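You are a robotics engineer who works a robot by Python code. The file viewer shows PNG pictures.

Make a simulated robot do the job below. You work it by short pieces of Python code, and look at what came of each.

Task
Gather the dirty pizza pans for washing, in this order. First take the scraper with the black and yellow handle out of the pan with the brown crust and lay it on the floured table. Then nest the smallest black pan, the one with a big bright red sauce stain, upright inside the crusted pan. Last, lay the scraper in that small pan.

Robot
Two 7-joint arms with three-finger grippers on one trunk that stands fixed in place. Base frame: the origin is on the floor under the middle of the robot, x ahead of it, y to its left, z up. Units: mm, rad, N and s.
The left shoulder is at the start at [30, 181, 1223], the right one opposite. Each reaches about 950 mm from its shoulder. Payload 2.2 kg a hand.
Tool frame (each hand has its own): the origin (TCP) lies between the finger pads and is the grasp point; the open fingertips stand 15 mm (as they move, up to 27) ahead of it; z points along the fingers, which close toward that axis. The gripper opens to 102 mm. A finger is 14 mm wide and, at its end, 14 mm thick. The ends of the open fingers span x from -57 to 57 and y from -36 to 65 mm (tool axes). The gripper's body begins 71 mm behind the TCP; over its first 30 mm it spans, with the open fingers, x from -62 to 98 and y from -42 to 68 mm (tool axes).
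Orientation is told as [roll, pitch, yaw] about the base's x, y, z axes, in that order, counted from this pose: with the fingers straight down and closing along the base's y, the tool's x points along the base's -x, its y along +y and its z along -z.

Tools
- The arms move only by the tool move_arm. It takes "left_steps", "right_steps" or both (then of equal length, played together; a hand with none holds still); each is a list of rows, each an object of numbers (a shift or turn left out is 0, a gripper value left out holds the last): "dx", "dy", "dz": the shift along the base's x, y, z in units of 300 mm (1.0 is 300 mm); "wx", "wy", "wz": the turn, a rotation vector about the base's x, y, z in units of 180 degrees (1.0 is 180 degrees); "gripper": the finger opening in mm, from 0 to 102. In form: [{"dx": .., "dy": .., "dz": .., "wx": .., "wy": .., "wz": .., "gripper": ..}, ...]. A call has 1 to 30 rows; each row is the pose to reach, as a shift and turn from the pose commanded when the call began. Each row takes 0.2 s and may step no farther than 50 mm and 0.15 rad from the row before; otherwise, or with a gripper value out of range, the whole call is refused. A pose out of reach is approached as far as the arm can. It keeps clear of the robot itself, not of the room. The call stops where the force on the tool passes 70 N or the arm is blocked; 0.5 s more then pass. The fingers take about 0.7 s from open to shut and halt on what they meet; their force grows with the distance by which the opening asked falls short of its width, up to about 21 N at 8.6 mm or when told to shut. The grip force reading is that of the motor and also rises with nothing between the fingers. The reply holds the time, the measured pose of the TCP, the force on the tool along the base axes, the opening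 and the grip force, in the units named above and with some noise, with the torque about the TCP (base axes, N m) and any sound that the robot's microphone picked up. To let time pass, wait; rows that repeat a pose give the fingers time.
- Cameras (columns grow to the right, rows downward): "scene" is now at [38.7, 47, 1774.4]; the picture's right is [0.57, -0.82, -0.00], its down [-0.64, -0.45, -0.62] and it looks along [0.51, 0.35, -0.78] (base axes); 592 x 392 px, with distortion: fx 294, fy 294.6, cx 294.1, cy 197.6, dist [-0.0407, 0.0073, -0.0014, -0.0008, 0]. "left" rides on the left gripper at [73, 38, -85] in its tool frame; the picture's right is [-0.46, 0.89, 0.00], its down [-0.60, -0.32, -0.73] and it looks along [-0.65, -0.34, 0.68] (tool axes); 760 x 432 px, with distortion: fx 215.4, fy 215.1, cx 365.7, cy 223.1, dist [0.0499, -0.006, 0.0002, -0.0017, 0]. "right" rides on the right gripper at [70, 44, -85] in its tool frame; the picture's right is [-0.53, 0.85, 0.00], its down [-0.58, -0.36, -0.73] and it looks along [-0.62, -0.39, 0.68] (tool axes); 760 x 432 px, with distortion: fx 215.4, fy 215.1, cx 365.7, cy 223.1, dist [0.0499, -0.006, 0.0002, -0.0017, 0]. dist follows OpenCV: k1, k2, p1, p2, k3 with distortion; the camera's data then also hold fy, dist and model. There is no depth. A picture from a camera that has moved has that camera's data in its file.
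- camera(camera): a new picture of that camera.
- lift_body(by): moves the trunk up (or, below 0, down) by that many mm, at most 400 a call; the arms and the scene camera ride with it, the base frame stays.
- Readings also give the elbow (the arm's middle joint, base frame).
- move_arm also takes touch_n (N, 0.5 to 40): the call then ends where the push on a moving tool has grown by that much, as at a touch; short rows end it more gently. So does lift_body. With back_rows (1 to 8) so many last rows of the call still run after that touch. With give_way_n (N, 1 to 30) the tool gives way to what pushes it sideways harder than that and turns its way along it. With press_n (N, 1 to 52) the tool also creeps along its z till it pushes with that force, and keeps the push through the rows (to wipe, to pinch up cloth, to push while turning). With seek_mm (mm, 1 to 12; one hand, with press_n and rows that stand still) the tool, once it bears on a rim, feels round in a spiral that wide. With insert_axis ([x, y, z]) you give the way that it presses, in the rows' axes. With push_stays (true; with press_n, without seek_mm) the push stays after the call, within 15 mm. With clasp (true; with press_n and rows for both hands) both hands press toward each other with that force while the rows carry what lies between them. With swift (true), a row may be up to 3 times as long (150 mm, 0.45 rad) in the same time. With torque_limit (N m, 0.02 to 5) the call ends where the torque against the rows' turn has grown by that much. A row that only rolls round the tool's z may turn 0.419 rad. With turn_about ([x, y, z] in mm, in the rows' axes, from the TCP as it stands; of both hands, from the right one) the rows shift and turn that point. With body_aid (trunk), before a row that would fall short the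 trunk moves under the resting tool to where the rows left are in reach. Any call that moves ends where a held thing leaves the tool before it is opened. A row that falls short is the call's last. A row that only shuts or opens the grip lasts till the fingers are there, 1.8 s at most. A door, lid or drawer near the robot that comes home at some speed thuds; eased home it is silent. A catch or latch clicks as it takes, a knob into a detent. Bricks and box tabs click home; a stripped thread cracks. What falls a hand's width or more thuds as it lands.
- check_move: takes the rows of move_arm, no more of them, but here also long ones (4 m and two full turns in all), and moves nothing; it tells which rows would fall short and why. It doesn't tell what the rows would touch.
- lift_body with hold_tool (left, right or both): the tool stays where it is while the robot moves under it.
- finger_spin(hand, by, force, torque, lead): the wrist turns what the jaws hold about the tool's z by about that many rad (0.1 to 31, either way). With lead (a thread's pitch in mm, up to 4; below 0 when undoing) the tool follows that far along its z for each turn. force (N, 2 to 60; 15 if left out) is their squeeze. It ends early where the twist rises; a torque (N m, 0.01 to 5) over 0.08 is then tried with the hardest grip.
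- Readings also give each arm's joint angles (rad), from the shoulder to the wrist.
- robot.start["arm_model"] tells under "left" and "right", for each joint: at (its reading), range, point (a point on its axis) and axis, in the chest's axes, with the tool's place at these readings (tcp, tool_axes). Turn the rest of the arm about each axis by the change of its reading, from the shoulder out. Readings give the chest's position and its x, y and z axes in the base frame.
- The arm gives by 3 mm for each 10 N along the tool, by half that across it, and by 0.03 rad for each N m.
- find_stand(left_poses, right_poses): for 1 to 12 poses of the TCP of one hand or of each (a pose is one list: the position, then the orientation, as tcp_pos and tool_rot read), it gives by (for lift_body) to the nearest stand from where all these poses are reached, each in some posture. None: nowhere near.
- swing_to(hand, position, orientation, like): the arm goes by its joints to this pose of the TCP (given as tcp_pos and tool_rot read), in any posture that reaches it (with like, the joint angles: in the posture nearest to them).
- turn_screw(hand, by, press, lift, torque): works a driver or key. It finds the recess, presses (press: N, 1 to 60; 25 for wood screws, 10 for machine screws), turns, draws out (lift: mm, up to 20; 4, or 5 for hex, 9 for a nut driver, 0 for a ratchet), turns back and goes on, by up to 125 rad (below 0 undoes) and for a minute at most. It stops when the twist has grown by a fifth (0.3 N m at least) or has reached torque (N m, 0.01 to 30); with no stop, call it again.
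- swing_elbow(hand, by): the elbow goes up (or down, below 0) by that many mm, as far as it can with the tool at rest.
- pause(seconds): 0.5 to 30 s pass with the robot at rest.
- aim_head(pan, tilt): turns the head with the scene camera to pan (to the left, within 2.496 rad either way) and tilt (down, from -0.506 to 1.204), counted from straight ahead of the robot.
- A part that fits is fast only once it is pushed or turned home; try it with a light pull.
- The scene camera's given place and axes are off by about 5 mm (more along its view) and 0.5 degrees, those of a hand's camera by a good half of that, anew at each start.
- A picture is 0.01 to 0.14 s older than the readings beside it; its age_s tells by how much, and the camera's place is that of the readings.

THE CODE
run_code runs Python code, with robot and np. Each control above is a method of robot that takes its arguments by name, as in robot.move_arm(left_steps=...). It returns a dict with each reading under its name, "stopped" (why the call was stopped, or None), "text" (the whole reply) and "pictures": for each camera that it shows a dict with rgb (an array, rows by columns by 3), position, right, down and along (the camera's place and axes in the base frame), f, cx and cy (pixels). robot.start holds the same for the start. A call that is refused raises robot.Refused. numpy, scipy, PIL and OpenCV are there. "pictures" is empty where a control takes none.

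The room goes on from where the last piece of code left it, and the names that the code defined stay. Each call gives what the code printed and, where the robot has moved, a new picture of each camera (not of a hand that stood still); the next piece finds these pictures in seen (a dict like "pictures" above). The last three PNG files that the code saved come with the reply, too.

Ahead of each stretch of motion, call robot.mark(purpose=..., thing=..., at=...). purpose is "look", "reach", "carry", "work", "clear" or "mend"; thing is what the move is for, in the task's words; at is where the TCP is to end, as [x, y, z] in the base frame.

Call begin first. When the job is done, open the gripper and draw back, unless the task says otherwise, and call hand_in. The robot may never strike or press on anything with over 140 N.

Request:
begin()

```text
The code runs in /workdir/runs/start0.
time_s: 0.0
left_tcp_pos: [333.4, 421.8, 1129.0]
left_tool_rot: [-0.002, 0.003, 0.0]
left_wrist_force: [-1.0, -0.8, 0.4]
left_moment: [0.01, 0.01, -0.01]
left_opening: 100.0
left_gripper_force: 0.0
left_joint angles: [0.532, -0.073, 0.157, 2.073, -0.407, 0.843, -0.283]
left_elbow: [62.5, 326.8, 1564.7]
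right_tcp_pos: [570.0, 33.9, 1129.9]
right_tool_rot: [0.002, 0.001, -0.001]
right_wrist_force: [-0.2, 0.5, -0.6]
right_moment: [0.0, 0.0, 0.04]
right_opening: 99.5
right_gripper_force: 0.0
right_joint angles: [-0.433, 0.716, 0.157, 1.339, -0.356, 1.107, 0.621]
right_elbow: [291.8, -147.9, 1481.7]
trunk travel left (down, up): [-308.0, 232.0]
chest position: [2.8, 1.9, 1222.1]
chest axes: [[1.0, 0.0002, -0.0027], [-0.0002, 1.0, -0.0014], [0.0027, 0.0014, 1.0]]
head pan, tilt: [0.607, 0.897]
at 0 s; pictures: scene, right, left
```

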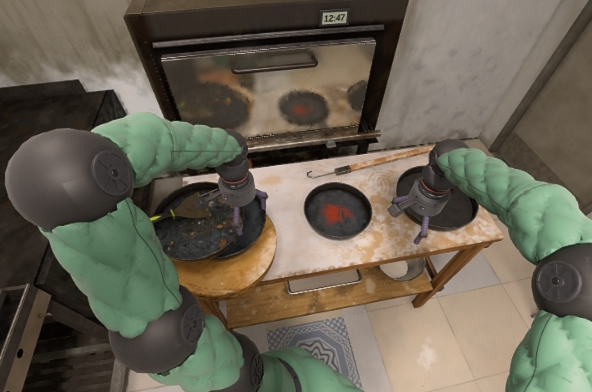

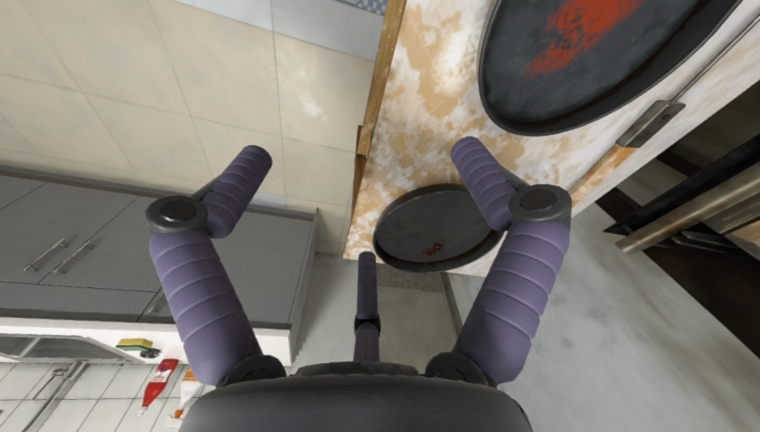

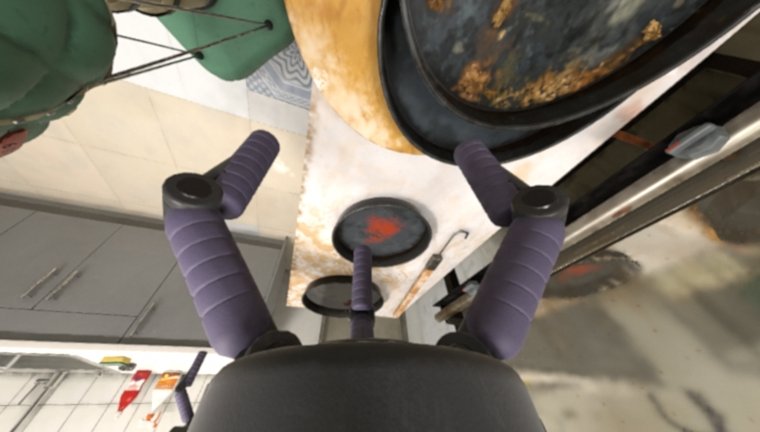

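```python
from PIL import Image
import cv2
S=robot.start
print(S.keys())
for k,p in S['pictures'].items():
    print(k,{a:b for a,b in p.items() if a!='rgb'})
print(S['arm_model'])
def up(p,name,box=None,s=3):
    im=Image.fromarray(np.asarray(p['rgb']).astype(np.uint8))
    if box: im=im.crop(box)
    im=im.resize((int(im.width*s),int(im.height*s)),Image.LANCZOS); im.save(name)
up(S['pictures']['scene'],'a.png',(120,120,520,320),4)
up(S['pictures']['left'],'b.png',None,2)
up(S['pictures']['right'],'c.png',None,2)
```

```text
dict_keys(['stopped', 'text', 'time_s', 'left_tcp_pos', 'left_tool_rot', 'left_wrist_force', 'left_moment', 'left_opening', 'left_gripper_force', 'left_joint angles', 'left_elbow', 'right_tcp_pos', 'right_tool_rot', 'right_wrist_force', 'right_moment', 'right_opening', 'right_gripper_force', 'right_joint angles', 'right_elbow', 'trunk travel left (down, up)', 'chest position', 'chest axes', 'head pan, tilt', 'pictures', 'arm_model'])
scene {'position': array([  38.7,   47. , 1774.4]), 'right': array([ 5.707e-01, -8.212e-01, -4.000e-04]), 'down': array([-0.6438, -0.4471, -0.621 ]), 'along': array([ 0.5097,  0.3546, -0.7838]), 'f': 294.0, 'cx': 294.1, 'cy': 197.6, 'fy': 294.6, 'dist': array([-0.0407,  0.0073, -0.0014, -0.0008,  0.    ]), 'model': 'radial', 'age_s': 0.036}
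right {'position': array([ 499.9,   77.7, 1214.2]), 'right': array([ 0.533 ,  0.8461, -0.0022]), 'down': array([ 0.5775, -0.3617,  0.7319]), 'along': array([ 0.6185, -0.3914, -0.6814]), 'f': 215.4, 'cx': 365.7, 'cy': 223.1, 'fy': 215.1, 'dist': array([ 0.0499, -0.006 ,  0.0002, -0.0017,  0.    ]), 'model': 'radial', 'age_s': 0.026}
left {'position': array([ 260.1,  461.4, 1215.1]), 'right': array([4.651e-01, 8.853e-01, 2.000e-04]), 'down': array([ 0.6038, -0.3174,  0.7312]), 'along': array([ 0.6474, -0.34  , -0.6822]), 'f': 215.4, 'cx': 365.7, 'cy': 223.1, 'fy': 215.1, 'dist': array([ 0.0499, -0.006 ,  0.0002, -0.0017,  0.    ]), 'model': 'radial', 'age_s': 0.045}
{'left': {'at': [0.53215, -0.07383, 0.15638, 2.07275, -0.40579, 0.84352, -0.28222], 'range': [[-2.25147, 2.25147], [-1.46608, 2.05949], [-0.45379, 1.65806], [0.03491, 2.56563], [-2.86234, 2.86234], [-2.00713, 2.00713], [-3.00197, 3.00197]], 'point': [[27.1, 122.3, -155.8], [26.7, 179.5, 1.7], [14.3, 236.7, 179.5], [59.8, 324.8, 342.8], [157.5, 368.7, 295.9], [326.8, 417.9, 140.5], [327.1, 418.0, 70.5]], 'axis': [[-0.0025, 0.3416, 0.9399], [-0.5067, 0.8099, -0.2957], [-0.5067, 0.8099, -0.2957], [-0.5067, 0.8099, -0.2957], [-0.7204, -0.2093, 0.6613], [-0.2785, 0.9604, 0.0005], [-0.0044, -0.0018, 1.0]], 'slides': [False, False, False, False, False, False, False], 'tcp': [327.8, 418.3, -88.0], 'tool_axes': [[-1.0, -0.0001, -0.0044], [-0.0001, 1.0, 0.0018], [0.0044, 0.0018, -1.0]]}, 'right': {'at': [-0.43232, 0.71611, 0.1576, 1.33849, -0.35552, 1.10584, 0.62064], 'range': [[-2.25147, 2.25147], [-1.46608, 2.05949], [-0.45379, 1.65806], [0.03491, 2.56563], [-2.86234, 2.86234], [-2.00713, 2.00713], [-3.00197, 3.00197]], 'point': [[27.1, -125.3, -156.1], [26.7, -183.0, 1.2], [137.9, -183.3, 151.8], [290.1, -148.5, 261.9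], [391.2, -92.4, 244.7], [562.5, 30.0, 140.3], [562.8, 30.2, 70.3]], 'axis': [[0.0025, 0.3442, -0.9389], [-0.4199, 0.8525, 0.3114], [-0.4199, 0.8525, 0.3114], [-0.4199, 0.8525, 0.3114], [0.7288, 0.5212, -0.4442], [-0.5819, 0.8133, -0.0005], [0.0041, 0.0023, -1.0]], 'slides': [False, False, False, False, False, False, False], 'tcp': [563.4, 30.6, -88.2], 'tool_axes': [[-1.0, -0.0004, -0.0041], [-0.0004, 1.0, 0.0023], [0.0041, 0.0023, -1.0]]}}
at 0 s; pictures: a.png, b.png, c.png
```

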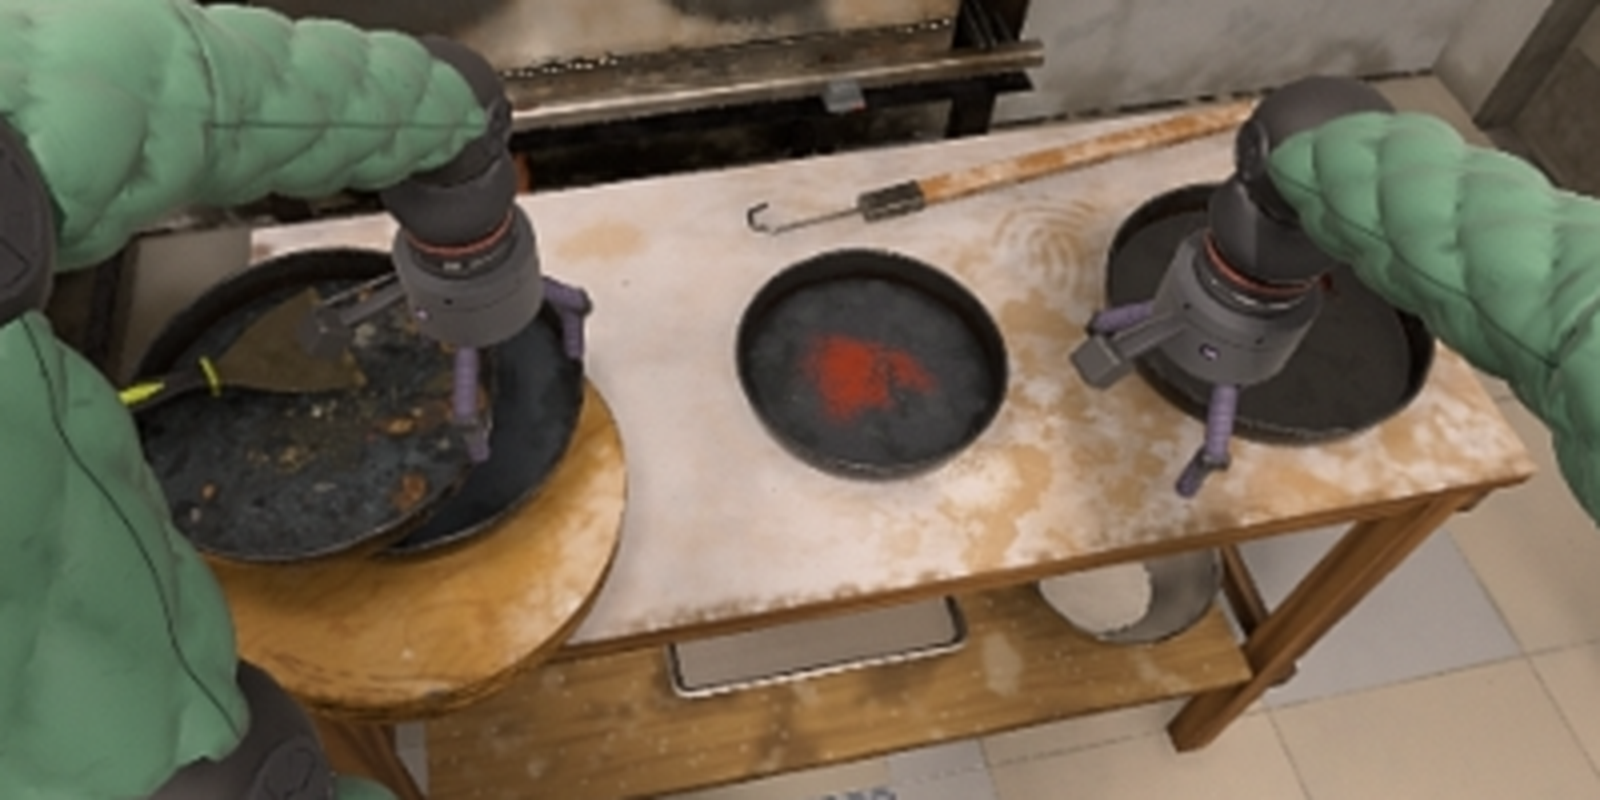

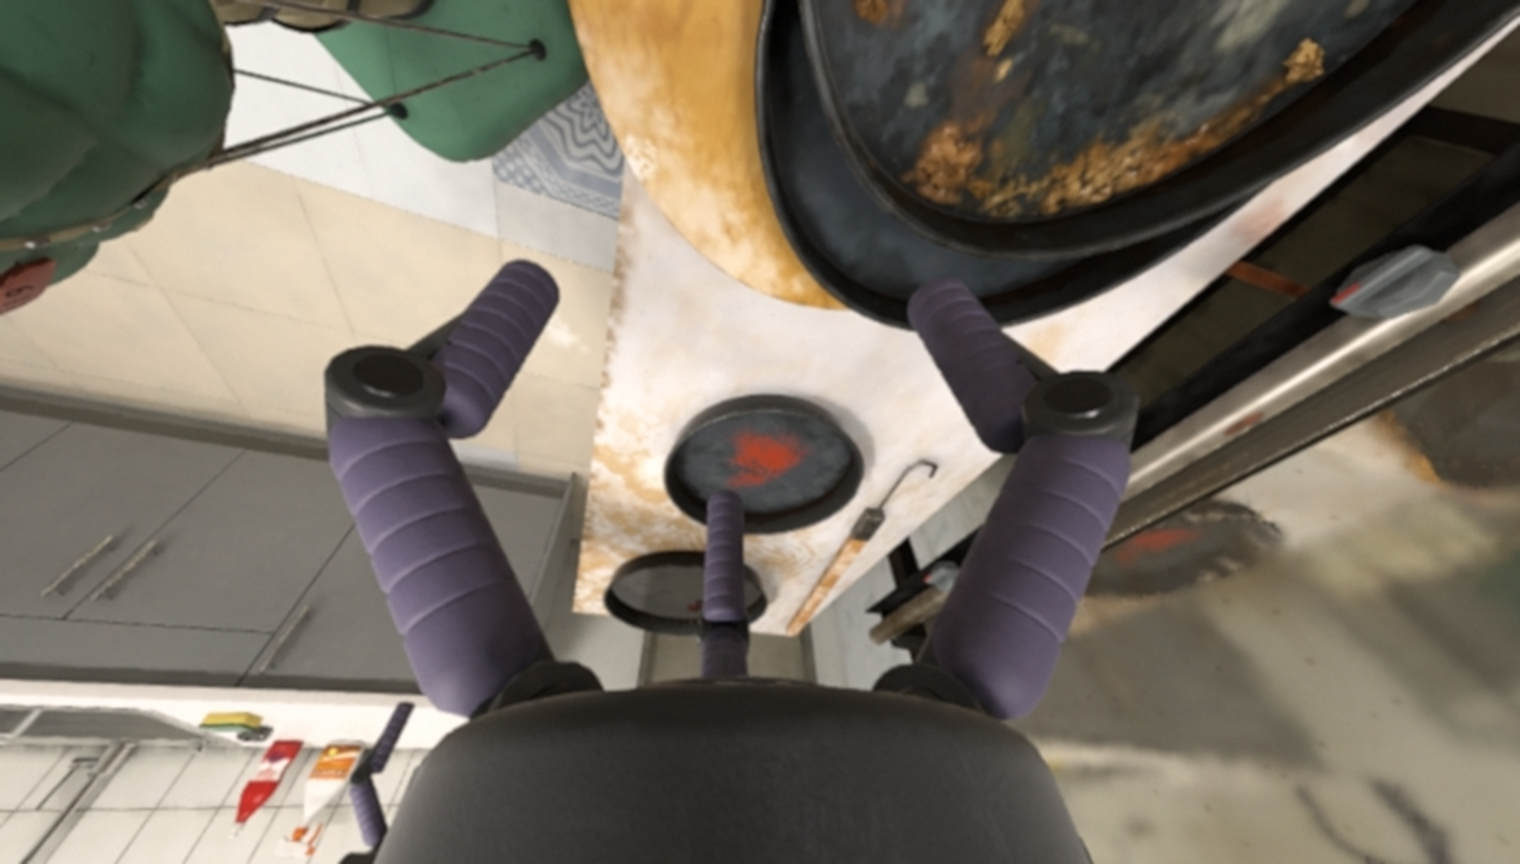

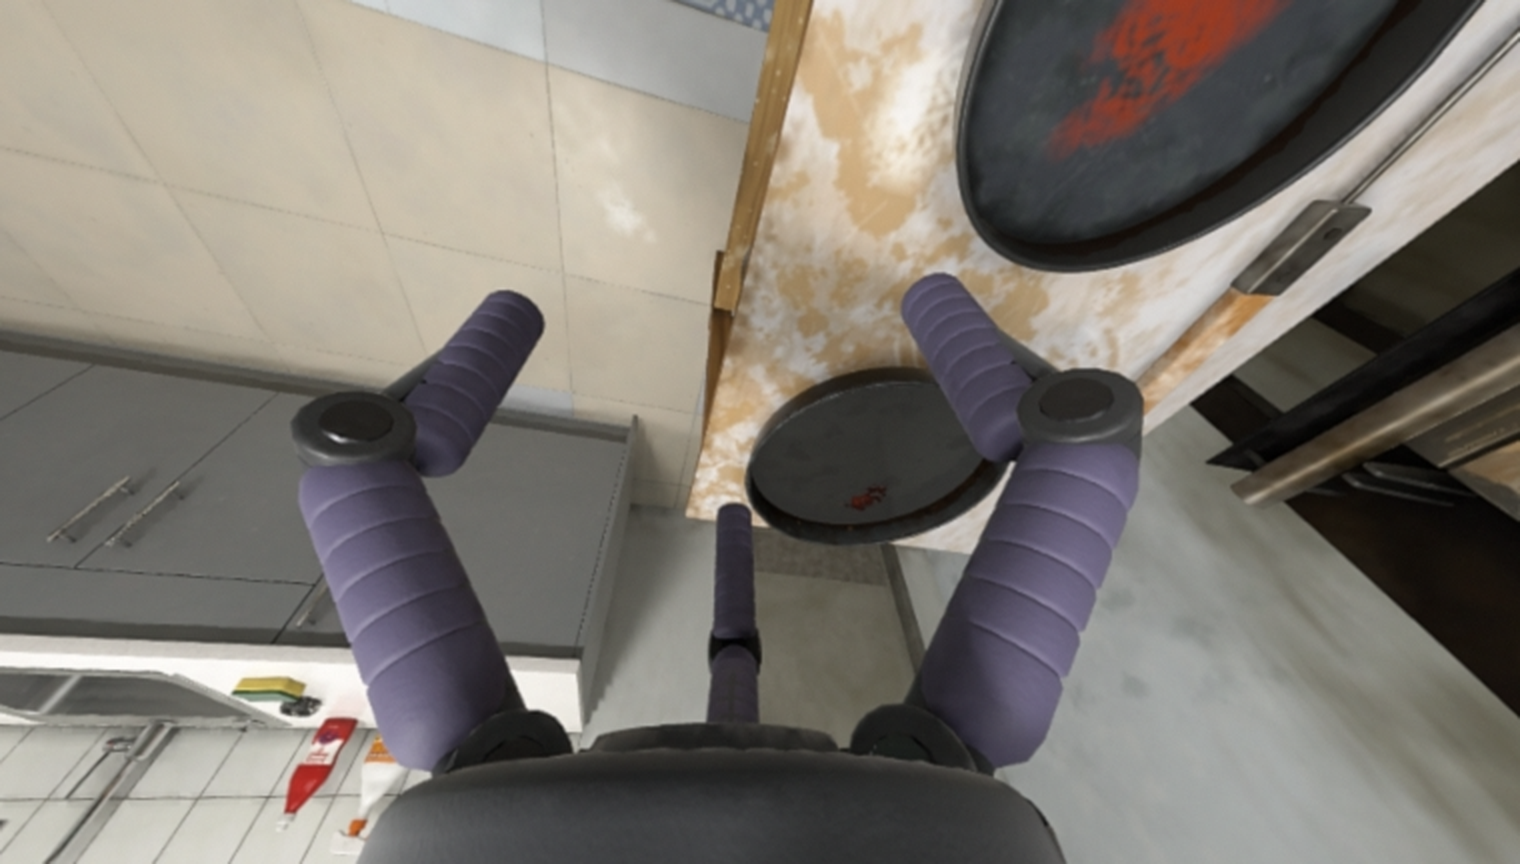

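```python
from scipy.spatial.transform import Rotation as Rot
from scipy.optimize import least_squares
def K(p): return np.array([[p['f'],0,p['cx']],[0,p.get('fy',p['f']),p['cy']],[0,0,1.]])
def Rc(p): return np.array([p['right'],p['down'],p['along']],float)
def ray(p,uv):
    x=cv2.undistortPointsIter(np.array([[uv]],float),K(p),np.array(p['dist'],float),None,None,(cv2.TERM_CRITERIA_COUNT|cv2.TERM_CRITERIA_EPS,100,1e-9))[0,0]
    d=Rc(p).T@np.array([x[0],x[1],1.]); return np.array(p['position'],float),d/np.linalg.norm(d)
def proj(p,P):
    P=np.atleast_2d(np.array(P,float)); X=(P-p['position'])@Rc(p).T
    uv,_=cv2.projectPoints(X,np.zeros(3),np.zeros(3),K(p),np.array(p['dist'],float)); return uv[:,0]
def onz(p,uv,z):
    o,d=ray(p,uv); return o+d*(z-o[2])/d[2]
def tri(*obs):
    A=np.zeros((3,3));b=np.zeros(3);rs=[ray(p,uv) for p,uv in obs]
    for o,d in rs:
        M=np.eye(3)-np.outer(d,d);A+=M;b+=M@o
    P=np.linalg.solve(A,b)
    return P.round(1),[round(float(np.linalg.norm(np.cross(P-o,d))),1) for o,d in rs]
P0=S['pictures'];sc,L,R=P0['scene'],P0['left'],P0['right']
def a(u,v): return (120+(u+.5)/4-.5,120+(v+.5)/4-.5)
def h(u,v): return ((u+.5)/2-.5,(v+.5)/2-.5)
print('ferrule end',tri((sc,a(920,195)),(L,h(858,538)),(R,h(1255,290))))
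print('ferrule front',tri((sc,a(862,208)),(L,h(877,510)),(R,h(1343,203))))
print('table corner',tri((sc,a(1535,470)),(L,h(573,610)),(R,h(686,516))))
print('stain tip',tri((sc,a(933,383)),(L,h(733,484)),(R,h(1055,150))))
print('hook',tri((sc,a(750,212)),(L,h(932,463))))
# fresh pictures
c=robot.camera(camera='scene')
up(c['pictures']['scene'],'a.png',(130,165,290,305),8)
up(c['pictures']['scene'],'b.png',(280,160,400,260),10)
```

```text
ferrule end (array([910.9, 358. , 842.8]), [5.5, 5.2, 1.3])
ferrule front (array([864.1, 404.2, 832.9]), [7.1, 7.0, 2.0])
table corner (array([ 943.2, -287.5,  827.7]), [5.5, 8.1, 4.2])
stain tip (array([707.5, 231.8, 825.8]), [6.2, 4.7, 1.5])
hook (array([793.2, 500. , 828.6]), [8.3, 8.3])
at 0 s; pictures: a.png, b.png
```

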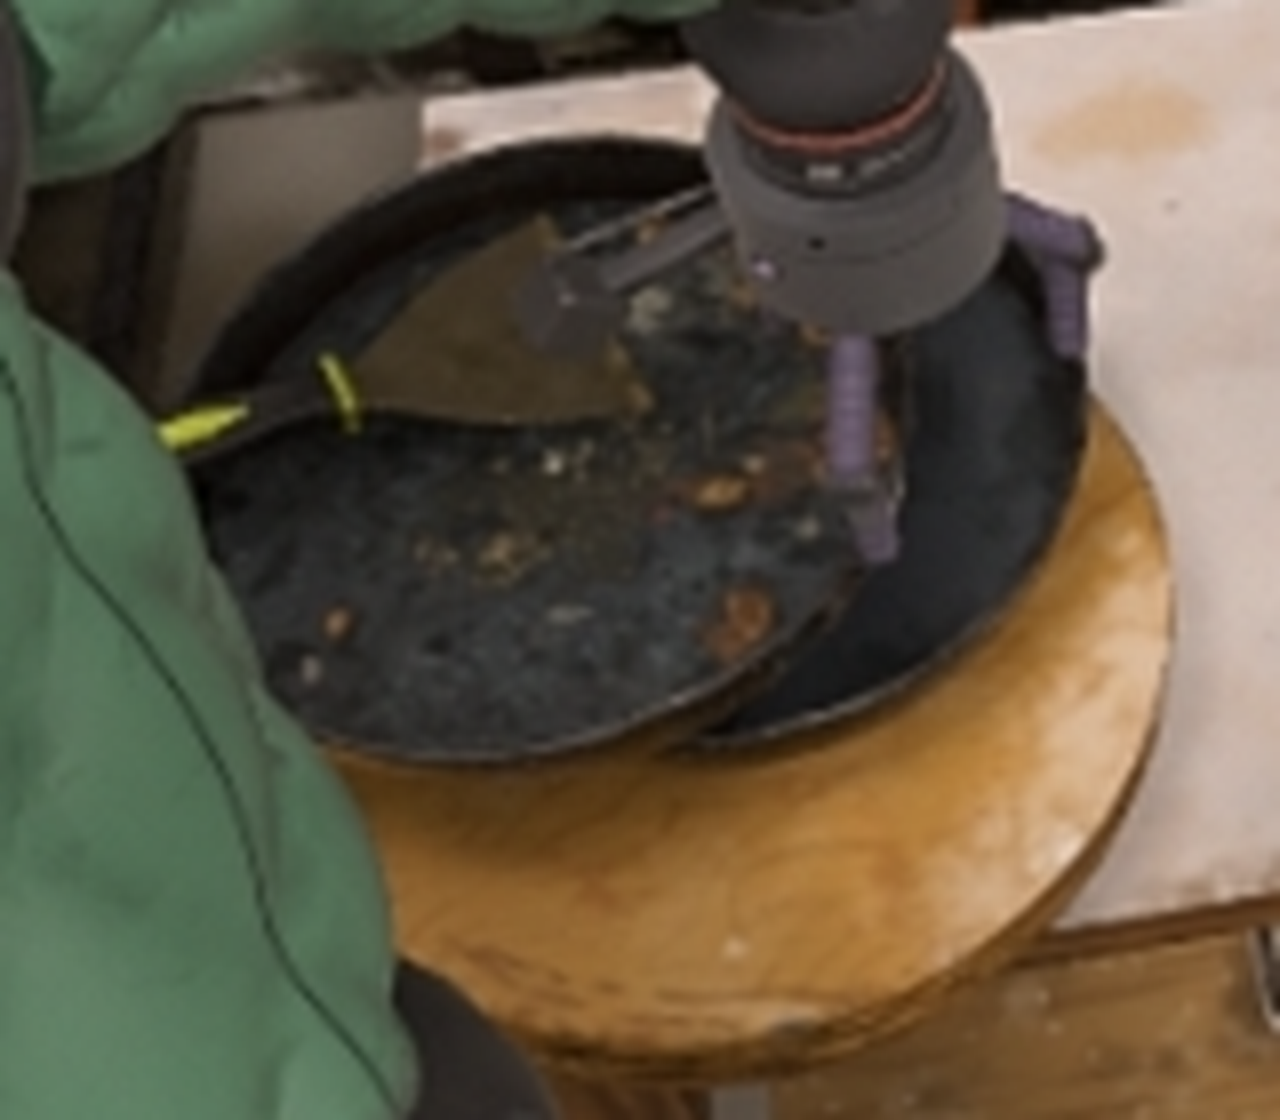

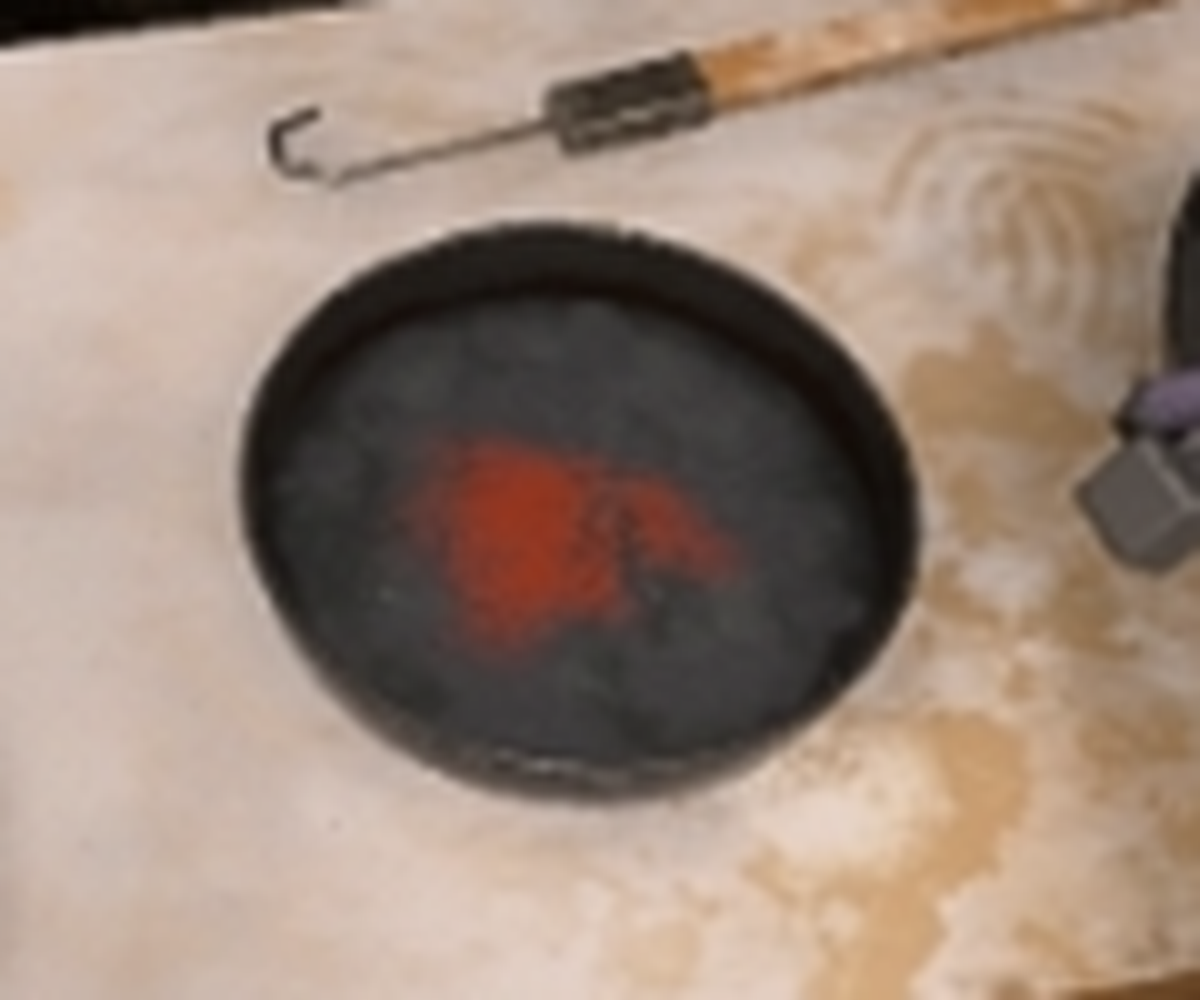

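```python
def b_(u,v): return (280+(u+.5)/10-.5,160+(v+.5)/10-.5)
def a8(u,v): return (130+(u+.5)/8-.5,165+(v+.5)/8-.5)
def circ(c,r,n=(0,0,1),N=720):
    n=np.array(n,float);n/=np.linalg.norm(n);e1=np.cross([0,1,0],n);e1/=np.linalg.norm(e1);e2=np.cross(n,e1)
    t=np.linspace(0,2*np.pi,N);return np.array(c)+r*(np.outer(np.cos(t),e1)+np.outer(np.sin(t),e2))
def fitc(obs,x0,tilt=False):
    def res(x):
        n=np.array([x[4],x[5],1.]) if tilt else np.array([0,0,1.]);n/=np.linalg.norm(n);o=[]
        for p,pts in obs:
            for uv in pts:
                oo,d=ray(p,uv);t=(x[:3]-oo)@n/(d@n);o.append((np.linalg.norm(oo+t*d-x[:3])-x[3])*p['f']/t)
        return o
    r=least_squares(res,x0);return r.x.round(3),np.round(r.fun,1)
sm=[(sc,[b_(*q) for q in [(240,480),(290,345),(400,262),(550,220),(700,252),(830,345),(905,460),(918,540),(850,675),(740,750),(600,772),(480,752)]]),
(R,[h(*q) for q in [(985,10),(962,90),(954,160),(968,220),(1010,260),(1070,272),(1150,257),(1250,210),(1350,135),(1440,50)]]),
(L,[h(*q) for q in [(664,470),(680,430),(760,404),(830,418),(863,465),(840,505),(770,533),(690,515)]])]
print(fitc(sm,[680,300,860,130]))
cr=[(sc,[a8(*q) for q in [(190,385),(270,270),(400,180),(560,135),(690,145),(905,480),(850,590),(740,675),(600,740),(470,765),(340,742)]]),
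(L,[h(*q) for q in [(800,10),(815,90),(860,175),(930,235),(1020,258),(1120,245),(1220,205),(1350,130),(1500,25)]])]
print(fitc(cr,[300,650,900,170,0,0],True))
lo=[(sc,[a8(*q) for q in [(1088,400),(1070,510),(1000,610),(880,695),(720,742)]]),
(L,[h(*q) for q in [(765,10),(755,90),(765,180),(800,260),(850,310),(900,328),(1020,325),(1120,285),(1220,225)]])]
print(fitc(lo,[350,600,880,170]))
for z in (870,900,930):
    print(z,[onz(sc,a8(*q),z).round() for q in [(165,440),(245,412),(340,392),(545,215),(650,410)]])
print('crumb',tri((sc,a8(720,492)),(L,h(1005,28))))
print('crumb',tri((sc,a8(810,527)),(L,h(915,95))))
print('crumb',tri((sc,a8(755,463)),(L,h(1003,70))))
print('crumb',tri((sc,a8(650,232)),(L,h(1305,62))))
print('table',[onz(sc,a(*q),825).round() for q in [(250,232),(560,645),(1535,470),(1240,100),(540,195)]])
```

```text
(array([679.229, 292.047, 858.024, 132.878]), array([-1.1, -0.2,  0.8,  2.9,  2.3,  0.7,  0.2, -0.2, -2.3, -3. , -3.6,
       -3.7,  1.3,  0.4,  0.4,  0.1, -0.5, -0.2,  0.5,  1.3,  0.6,  1. ,
        0.6,  4. ,  1.7, -0.2, -2.7, -4. , -1.1, -0.1]))
(array([ 3.11949e+02,  6.37682e+02,  9.53795e+02,  1.57201e+02,
        5.70000e-02, -4.50000e-02]), array([-1.4, -0.2,  1.5,  3. ,  2.9, -0. ,  0.2, -1.3, -1. ,  0.1, -0.2,
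        1.1,  1.5, -0.9, -1.6, -0.2,  1. ,  0.1, -1.4, -1.5]))
(array([370.47 , 596.989, 916.218, 157.582]), array([ 1. ,  1.1,  0.2, -0.8, -1.3, -0.8,  1. ,  0.9, -0.1, -0.1, -1.3,
       -0.4, -0.4,  1. ]))
870 [array([234., 838., 870.]), array([266., 820., 870.]), array([300., 791., 870.]), array([432., 791., 870.]), array([377., 663., 870.])]
900 [array([227., 812., 900.]), array([259., 794., 900.]), array([291., 767., 900.]), array([419., 766., 900.]), array([366., 643., 900.])]
930 [array([221., 785., 930.]), array([251., 768., 930.]), array([282., 742., 930.]), array([406., 742., 930.]), array([355., 622., 930.])]
crumb (array([334.8, 558.9, 944.1]), [1.2, 1.2])
crumb (array([345. , 522.5, 933. ]), [3.9, 3.9])
crumb (array([352.8, 558.6, 941.1]), [3.4, 3.4])
crumb (array([458.5, 744.2, 861. ]), [2.1, 2.1])
table [array([468., 942., 825.]), array([295., 368., 825.]), array([ 952., -286.,  825.]), array([1300.,  122.,  825.]), array([692., 717., 825.])]
at 0 s; pictures: none, as the robot has not moved
```

```python
def ortho(p,z,xr,yr,s=1.0,name=None,grid=100):
    xs=np.arange(xr[1],xr[0],-1/s);ys=np.arange(yr[1],yr[0],-1/s)
    X,Y=np.meshgrid(xs,ys,indexing='ij');P=np.stack([X,Y,np.full_like(X,z)],-1).reshape(-1,3)
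    C=(P-p['position'])@Rc(p).T;x=C[:,0]/C[:,2];y=C[:,1]/C[:,2];r2=x*x+y*y;k1,k2,p1,p2,k3=p['dist']
    q=1+k1*r2+k2*r2*r2;u=p['f']*(x*q+2*p1*x*y+p2*(r2+2*x*x))+p['cx'];v=p['fy']*(y*q+p1*(r2+2*y*y)+2*p2*x*y)+p['cy']
    bad=(C[:,2]<=0)|(r2>5);u[bad]=-10
    im=cv2.remap(np.asarray(p['rgb']).astype(np.uint8),u.reshape(X.shape).astype(np.float32),v.reshape(X.shape).astype(np.float32),cv2.INTER_CUBIC)
    if grid:
        ov=im.copy()
        for gx in range(int(np.ceil(xr[0]/grid)*grid),xr[1],grid):
            r=int((xr[1]-gx)*s);cv2.line(ov,(0,r),(im.shape[1],r),(0,255,255),1);cv2.putText(im,'x%d'%gx,(2,r-2),0,.45,(255,255,0),1);cv2.putText(ov,'x%d'%gx,(2,r-2),0,.45,(255,255,0),1)
        for gy in range(int(np.ceil(yr[0]/grid)*grid),yr[1],grid):
            r=int((yr[1]-gy)*s);cv2.line(ov,(r,0),(r,im.shape[0]),(0,255,255),1);cv2.putText(im,'y%d'%gy,(r+2,12),0,.45,(255,255,0),1);cv2.putText(ov,'y%d'%gy,(r+2,12),0,.45,(255,255,0),1)
        im=cv2.addWeighted(im,.7,ov,.3,0)
    if name: Image.fromarray(im).save(name)
    return im
ortho(sc,825,(0,1200),(-300,1100),.9,'a.png');ortho(sc,945,(0,600),(350,1000),2,'b.png',50)
R0=np.diag([-1.,1,-1])
def Rm(rpy): return Rot.from_euler('xyz',rpy).as_matrix()@R0
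def rpy(M): return Rot.from_matrix(M@R0).as_euler('xyz')
cmd={hd:[np.array(S[hd+'_tcp_pos'],float),Rm(S[hd+'_tool_rot']),100.] for hd in('left','right')}
def row(hd,P,M,g=None):
    d=(np.array(P)-cmd[hd][0])/300;w=Rot.from_matrix(M@cmd[hd][1].T).as_rotvec()/np.pi
    r=dict(zip(('dx','dy','dz','wx','wy','wz'),map(float,[*d,*w])))
    if g is not None:r['gripper']=float(g)
    return r
for yaw in(-.6,.45):
    print(robot.check_move(left_steps=[row('left',[220,775,1090],Rm([0,0,yaw])),row('left',[230,765,950],Rm([0,0,yaw]))])['text'])
```

```text
every row is in reach
every row is in reach
at 0 s; pictures: scene, a.png, b.png
```

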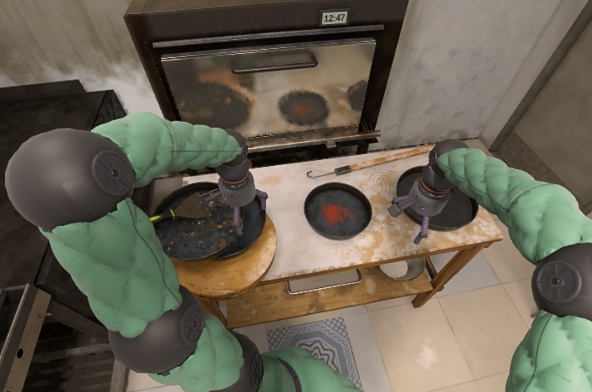

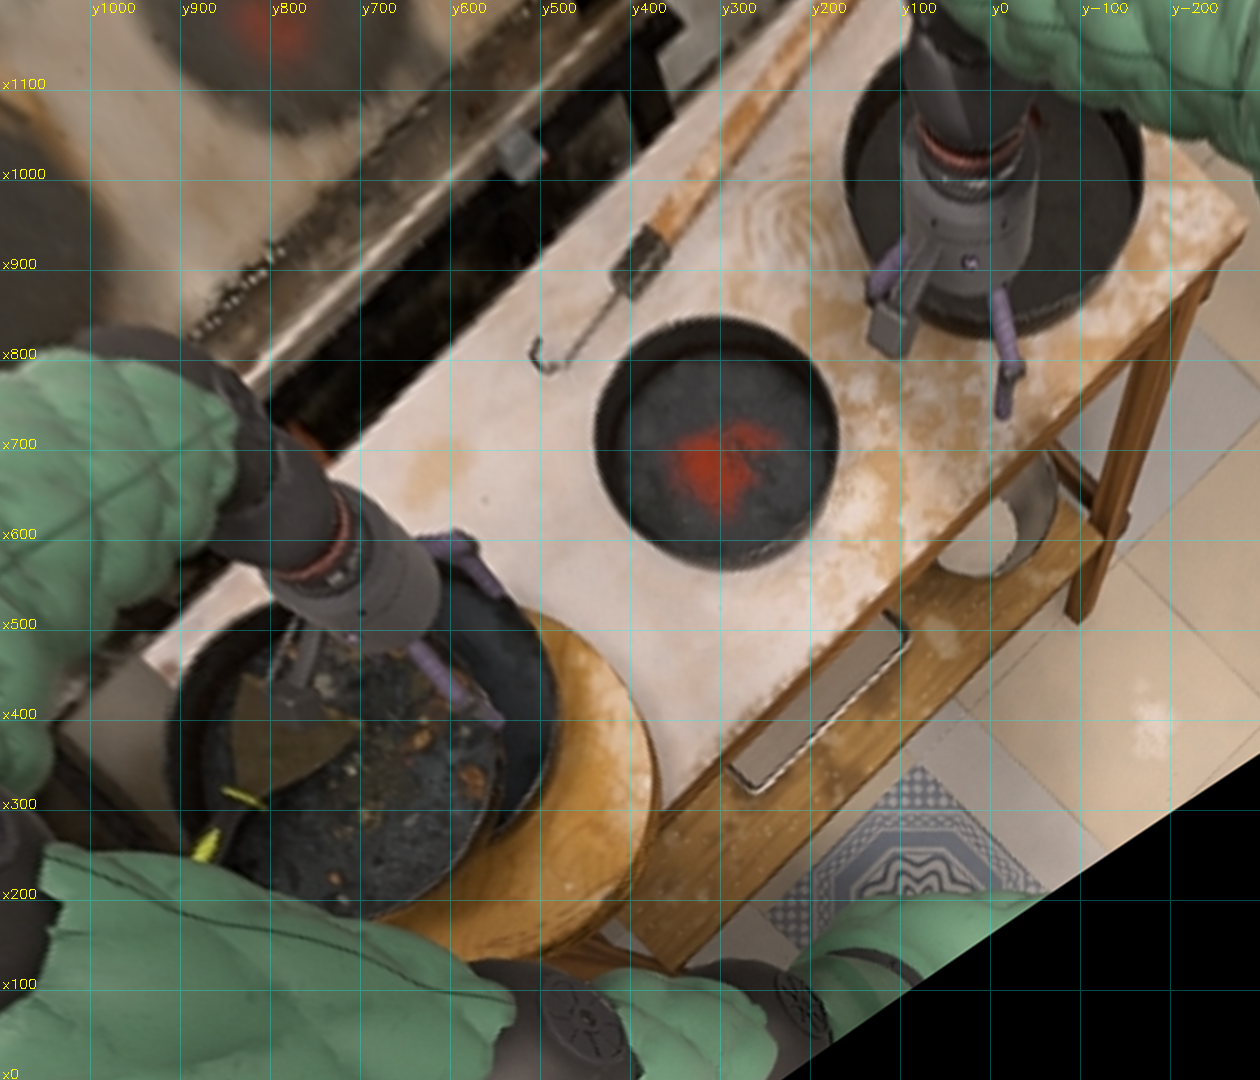

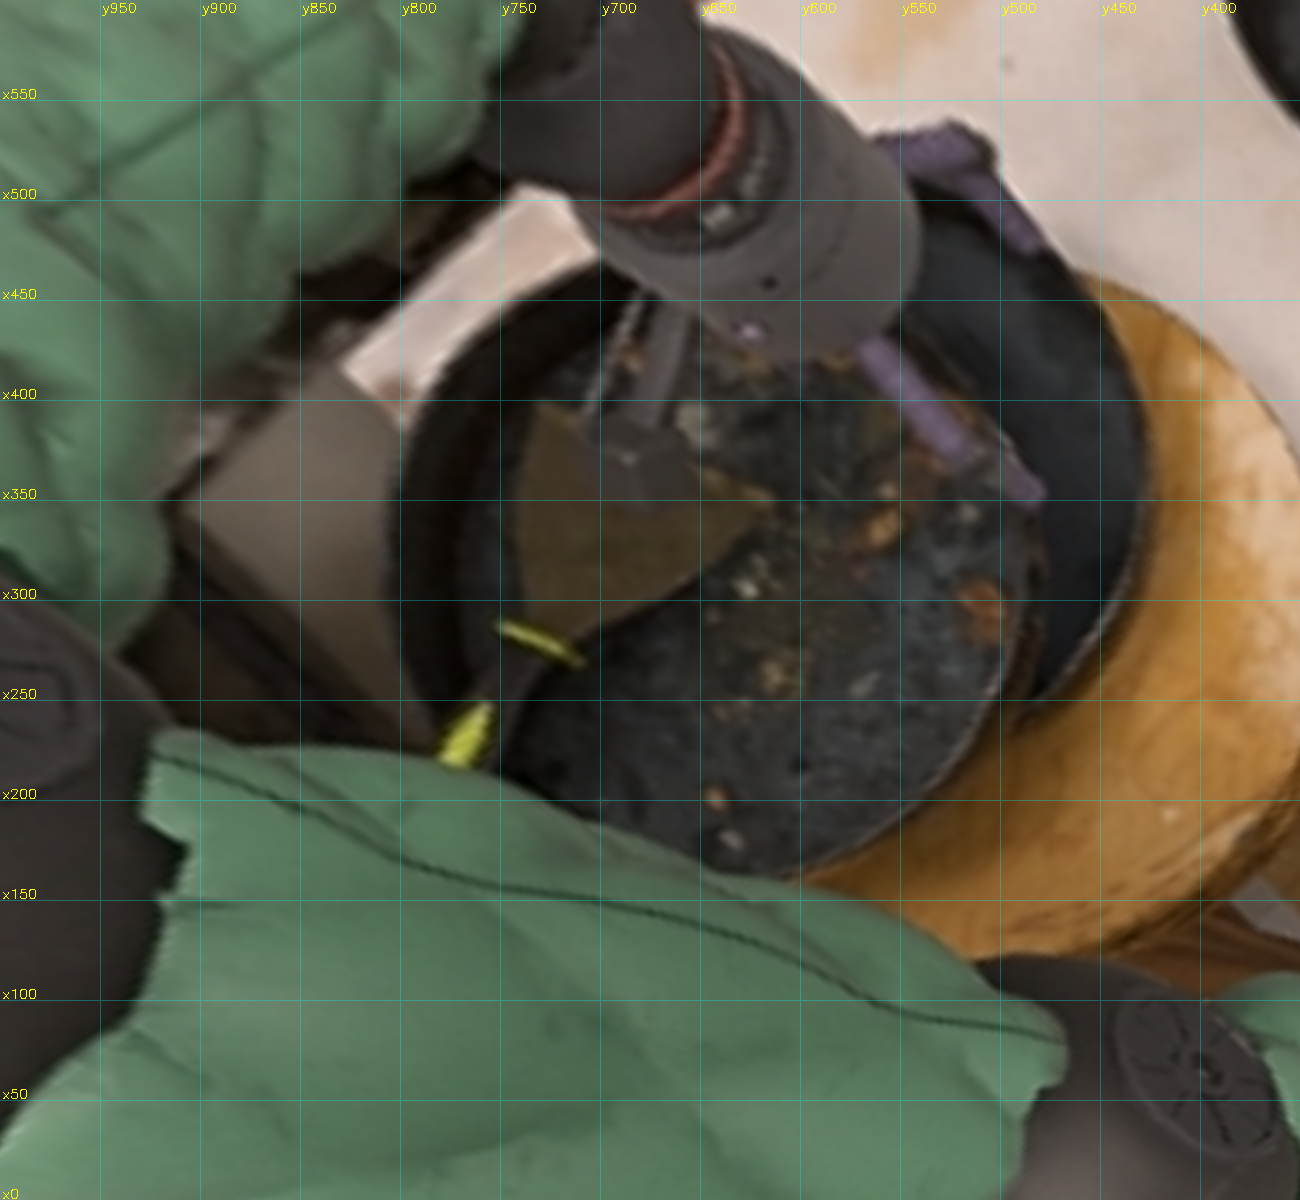

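```python
from scipy.interpolate import PchipInterpolator
def plan(hd,wps,v=40,wv=.12,nmin=3):
    # wps: list of (pos, matrix, opening or None); smooth path, eased at both ends
    Ps=[cmd[hd][0]]+[np.array(w[0],float) for w in wps];Ms=[cmd[hd][1]]+[w[1] for w in wps]
    G=[cmd[hd][2]]
    for w in wps:G.append(G[-1] if w[2] is None else w[2])
    W=[Rot.from_matrix(M@Ms[0].T).as_rotvec() for M in Ms]
    s=np.r_[0,np.cumsum([max(np.linalg.norm(Ps[i+1]-Ps[i])/v,np.linalg.norm(W[i+1]-W[i])/wv,1e-3) for i in range(len(wps))])]
    f=PchipInterpolator(s,np.c_[np.array(Ps),np.array(W),G])
    n=int(max(nmin,np.ceil(s[-1])+2));k=np.arange(n)
    sp=np.minimum(1,np.minimum((k+1)/3,(n-k)/3));u=np.cumsum(sp)/sp.sum()*s[-1]
    useg=any(w[2] is not None for w in wps)
    return [(q[:3],Rot.from_rotvec(q[3:6]).as_matrix()@Ms[0],float(np.clip(q[6],0,102)) if useg else None) for q in f(np.minimum(u,s[-1]))]
def show(r,hd):
    print('t',r['time_s'],'stopped',r['stopped'],{k[len(hd)+1:]:r[k] for k in r if k.startswith(hd+'_')})
    for l in r['text'].split('\n'):
        if not l.startswith(('left_','right_','time_s','chest','head pan')): print('  ',l)
def run(hd,ps,**kw):
    r=robot.move_arm(**{hd+'_steps':[row(hd,*p) for p in ps]},**kw)
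    g=[p[2] for p in ps if p[2] is not None]
    if r['stopped']: cmd[hd][:2]=[np.array(r[hd+'_tcp_pos'],float),Rm(r[hd+'_tool_rot'])]
    else: cmd[hd][:2]=[np.array(ps[-1][0],float),ps[-1][1]]
    if g: cmd[hd][2]=g[-1]
    show(r,hd);return r
def go(hd,wps,v=40,wv=.12,nmin=3,**kw): return run(hd,plan(hd,wps,v,wv,nmin),**kw)
robot.mark(purpose='reach',thing='scraper with the black and yellow handle',at=[222,752,1080])
r1=go('left',[([260,640,1120],Rm([0,0,-.32]),None),([222,752,1080],Rm([0,0,-.47]),80)])
print(r1['pictures'].keys())
L1=robot.camera(camera='left')['pictures']['left'];up(L1,'a.png',None,2)
sc1=robot.camera(camera='scene')['pictures']['scene'];up(sc1,'b.png',(120,120,400,320),5)
```

```text
t 3.5 stopped None {'tcp_pos': [222.3, 749.7, 1082.8], 'tool_rot': [0.004, -0.007, -0.465], 'wrist_force': [-0.5, -0.1, 1.0], 'moment': [-0.01, 0.01, 0.0], 'opening': 77.9, 'gripper_force': 0.1, 'joint angles': [1.21, 0.421, 0.007, 1.384, -0.136, 0.998, -1.623], 'elbow': [98.8, 459.3, 1466.7]}
   left joints allow a turn about the tool's z of: [1.396, -4.538]
   trunk travel left (down, up): [-308.0, 232.0]
dict_keys([])
at 4 s; pictures: scene, left, a.png, b.png
```

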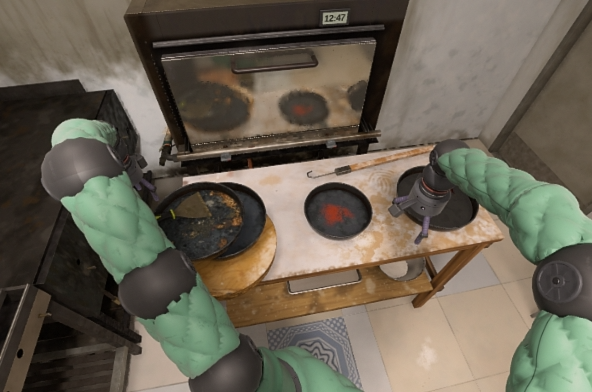

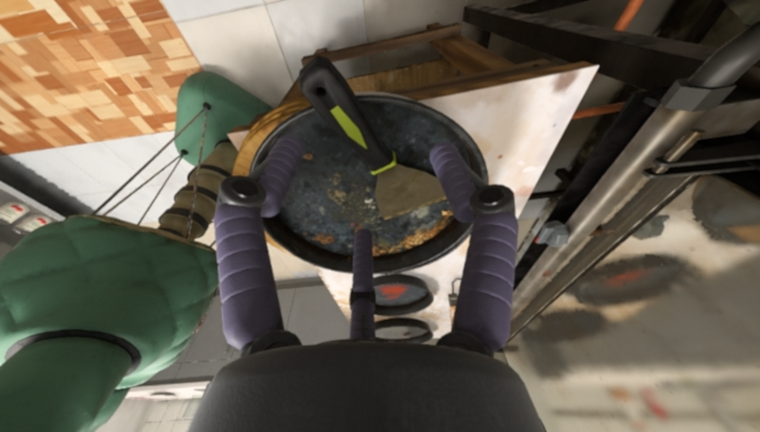

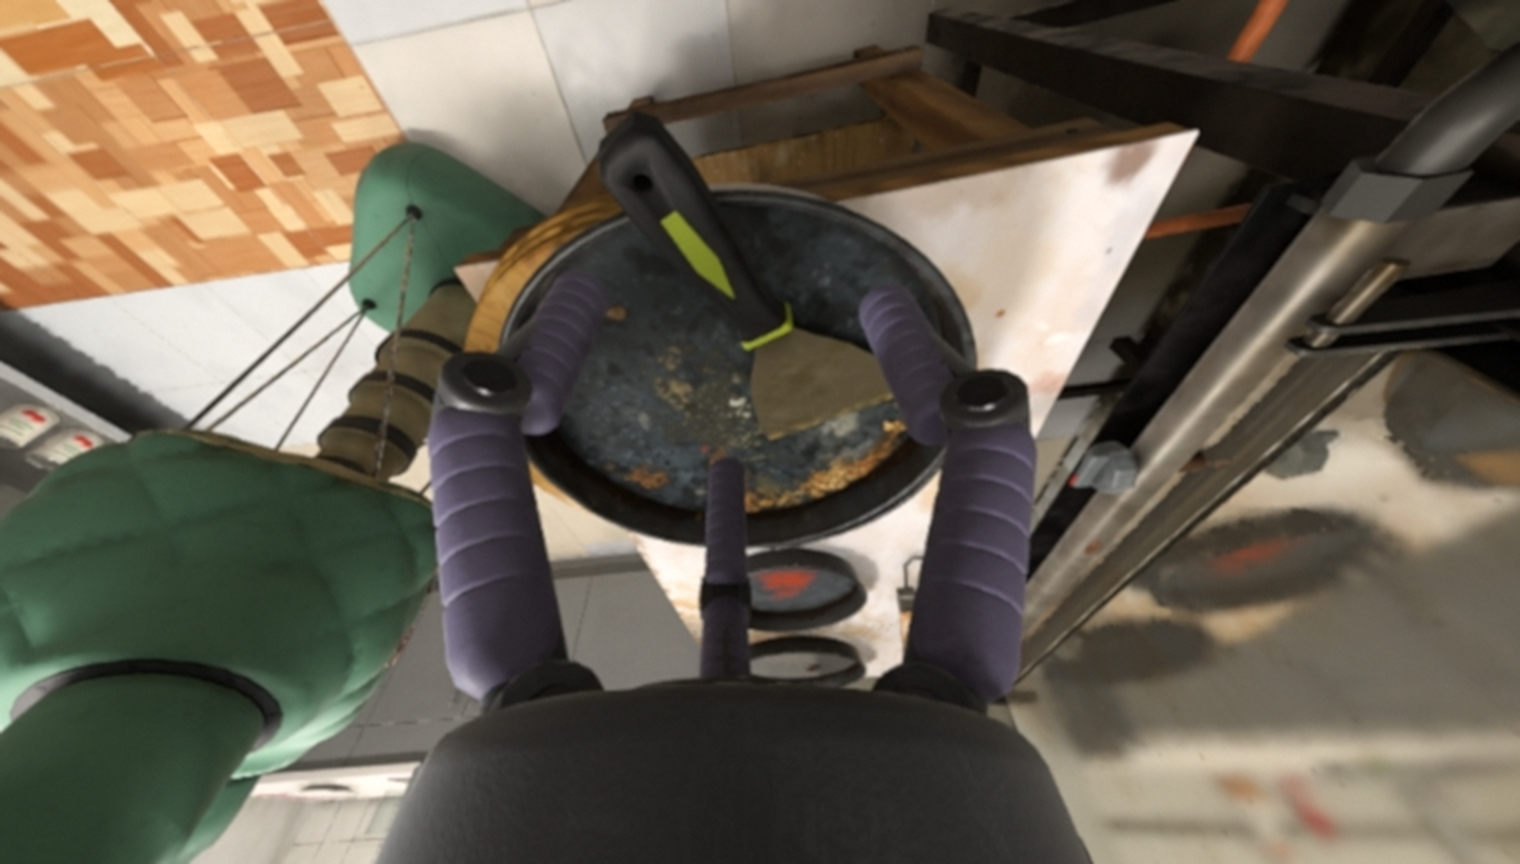

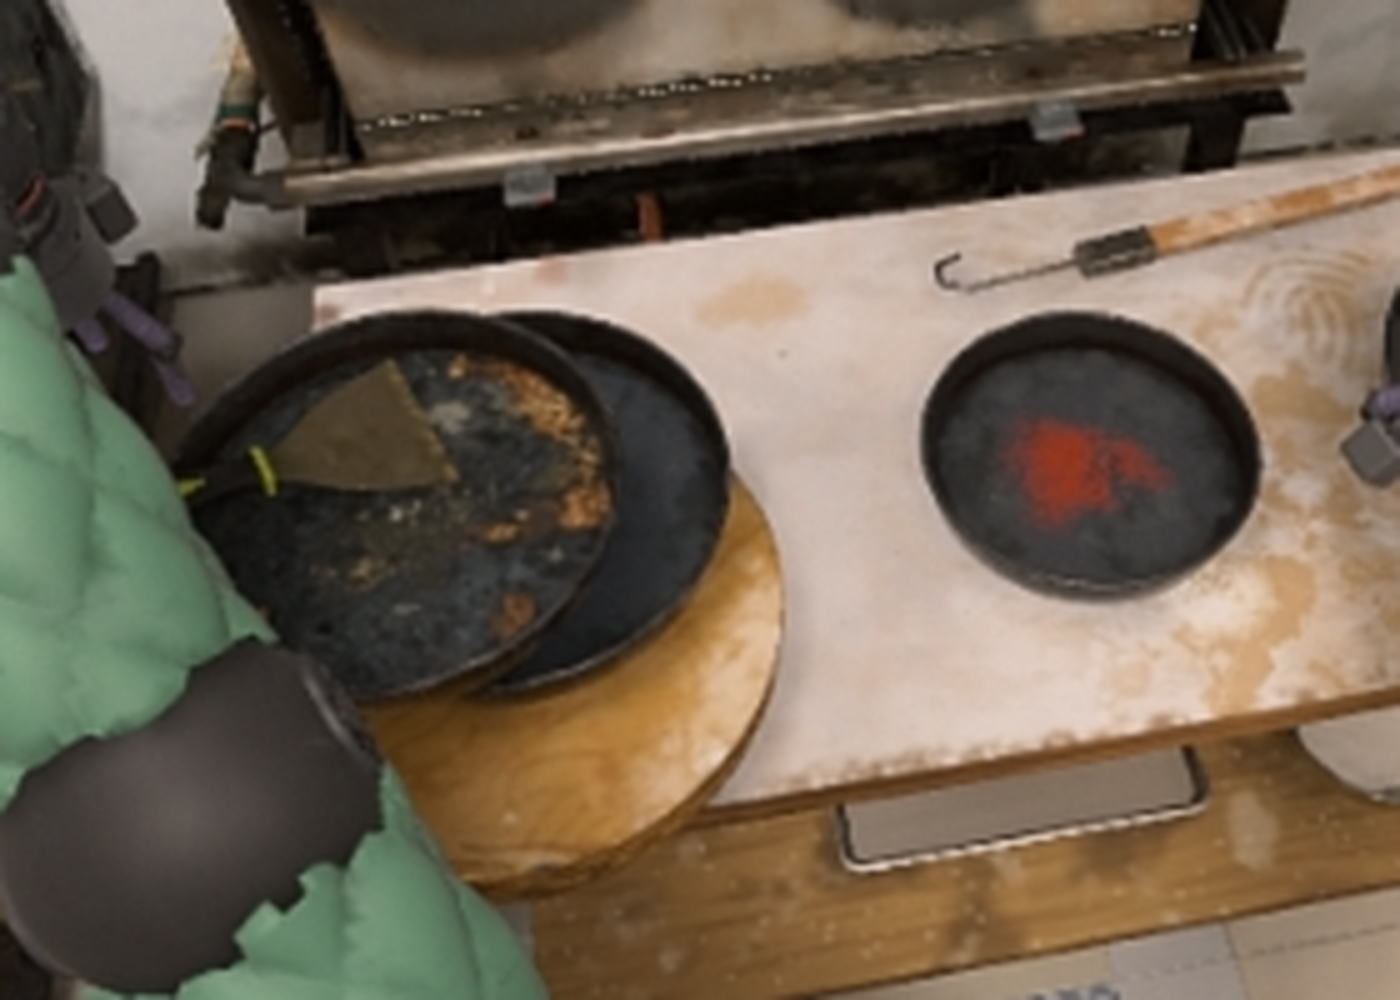

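```python
def snap(cam,n=4):
    ps=[robot.camera(camera=cam)['pictures'][cam] for i in range(n)]
    p=dict(ps[-1]);p['rgb']=np.mean([np.asarray(q['rgb'],float) for q in ps],0)
    for k in('position','right','down','along'):p[k]=np.mean([q[k] for q in ps],0)
    return p
def upg(p,name,box,s,g=.7):
    q=dict(p);q['rgb']=255*(np.asarray(p['rgb'],float)/255)**g;up(q,name,box,s)
def Z(box,s): return lambda u,v:(box[0]+(u+.5)/s-.5,box[1]+(v+.5)/s-.5)
L1=snap('left');sc1=snap('scene')
print({k:L1[k] for k in('position','along')},{k:sc1[k] for k in('position','along','right')})
upg(L1,'a.png',(240,45,500,285),5);upg(sc1,'b.png',(140,165,290,280),9);upg(L,'c.png',(360,0,760,180),4)
```

```text
{'position': array([ 174.8,  816.8, 1167.1]), 'along': array([ 0.4298, -0.593 , -0.6808])} {'position': array([  38.4,   48.7, 1774.3]), 'along': array([ 0.5099,  0.3538, -0.7841]), 'right': array([ 5.705e-01, -8.213e-01,  5.000e-04])}
at 4 s; pictures: a.png, b.png, c.png
```

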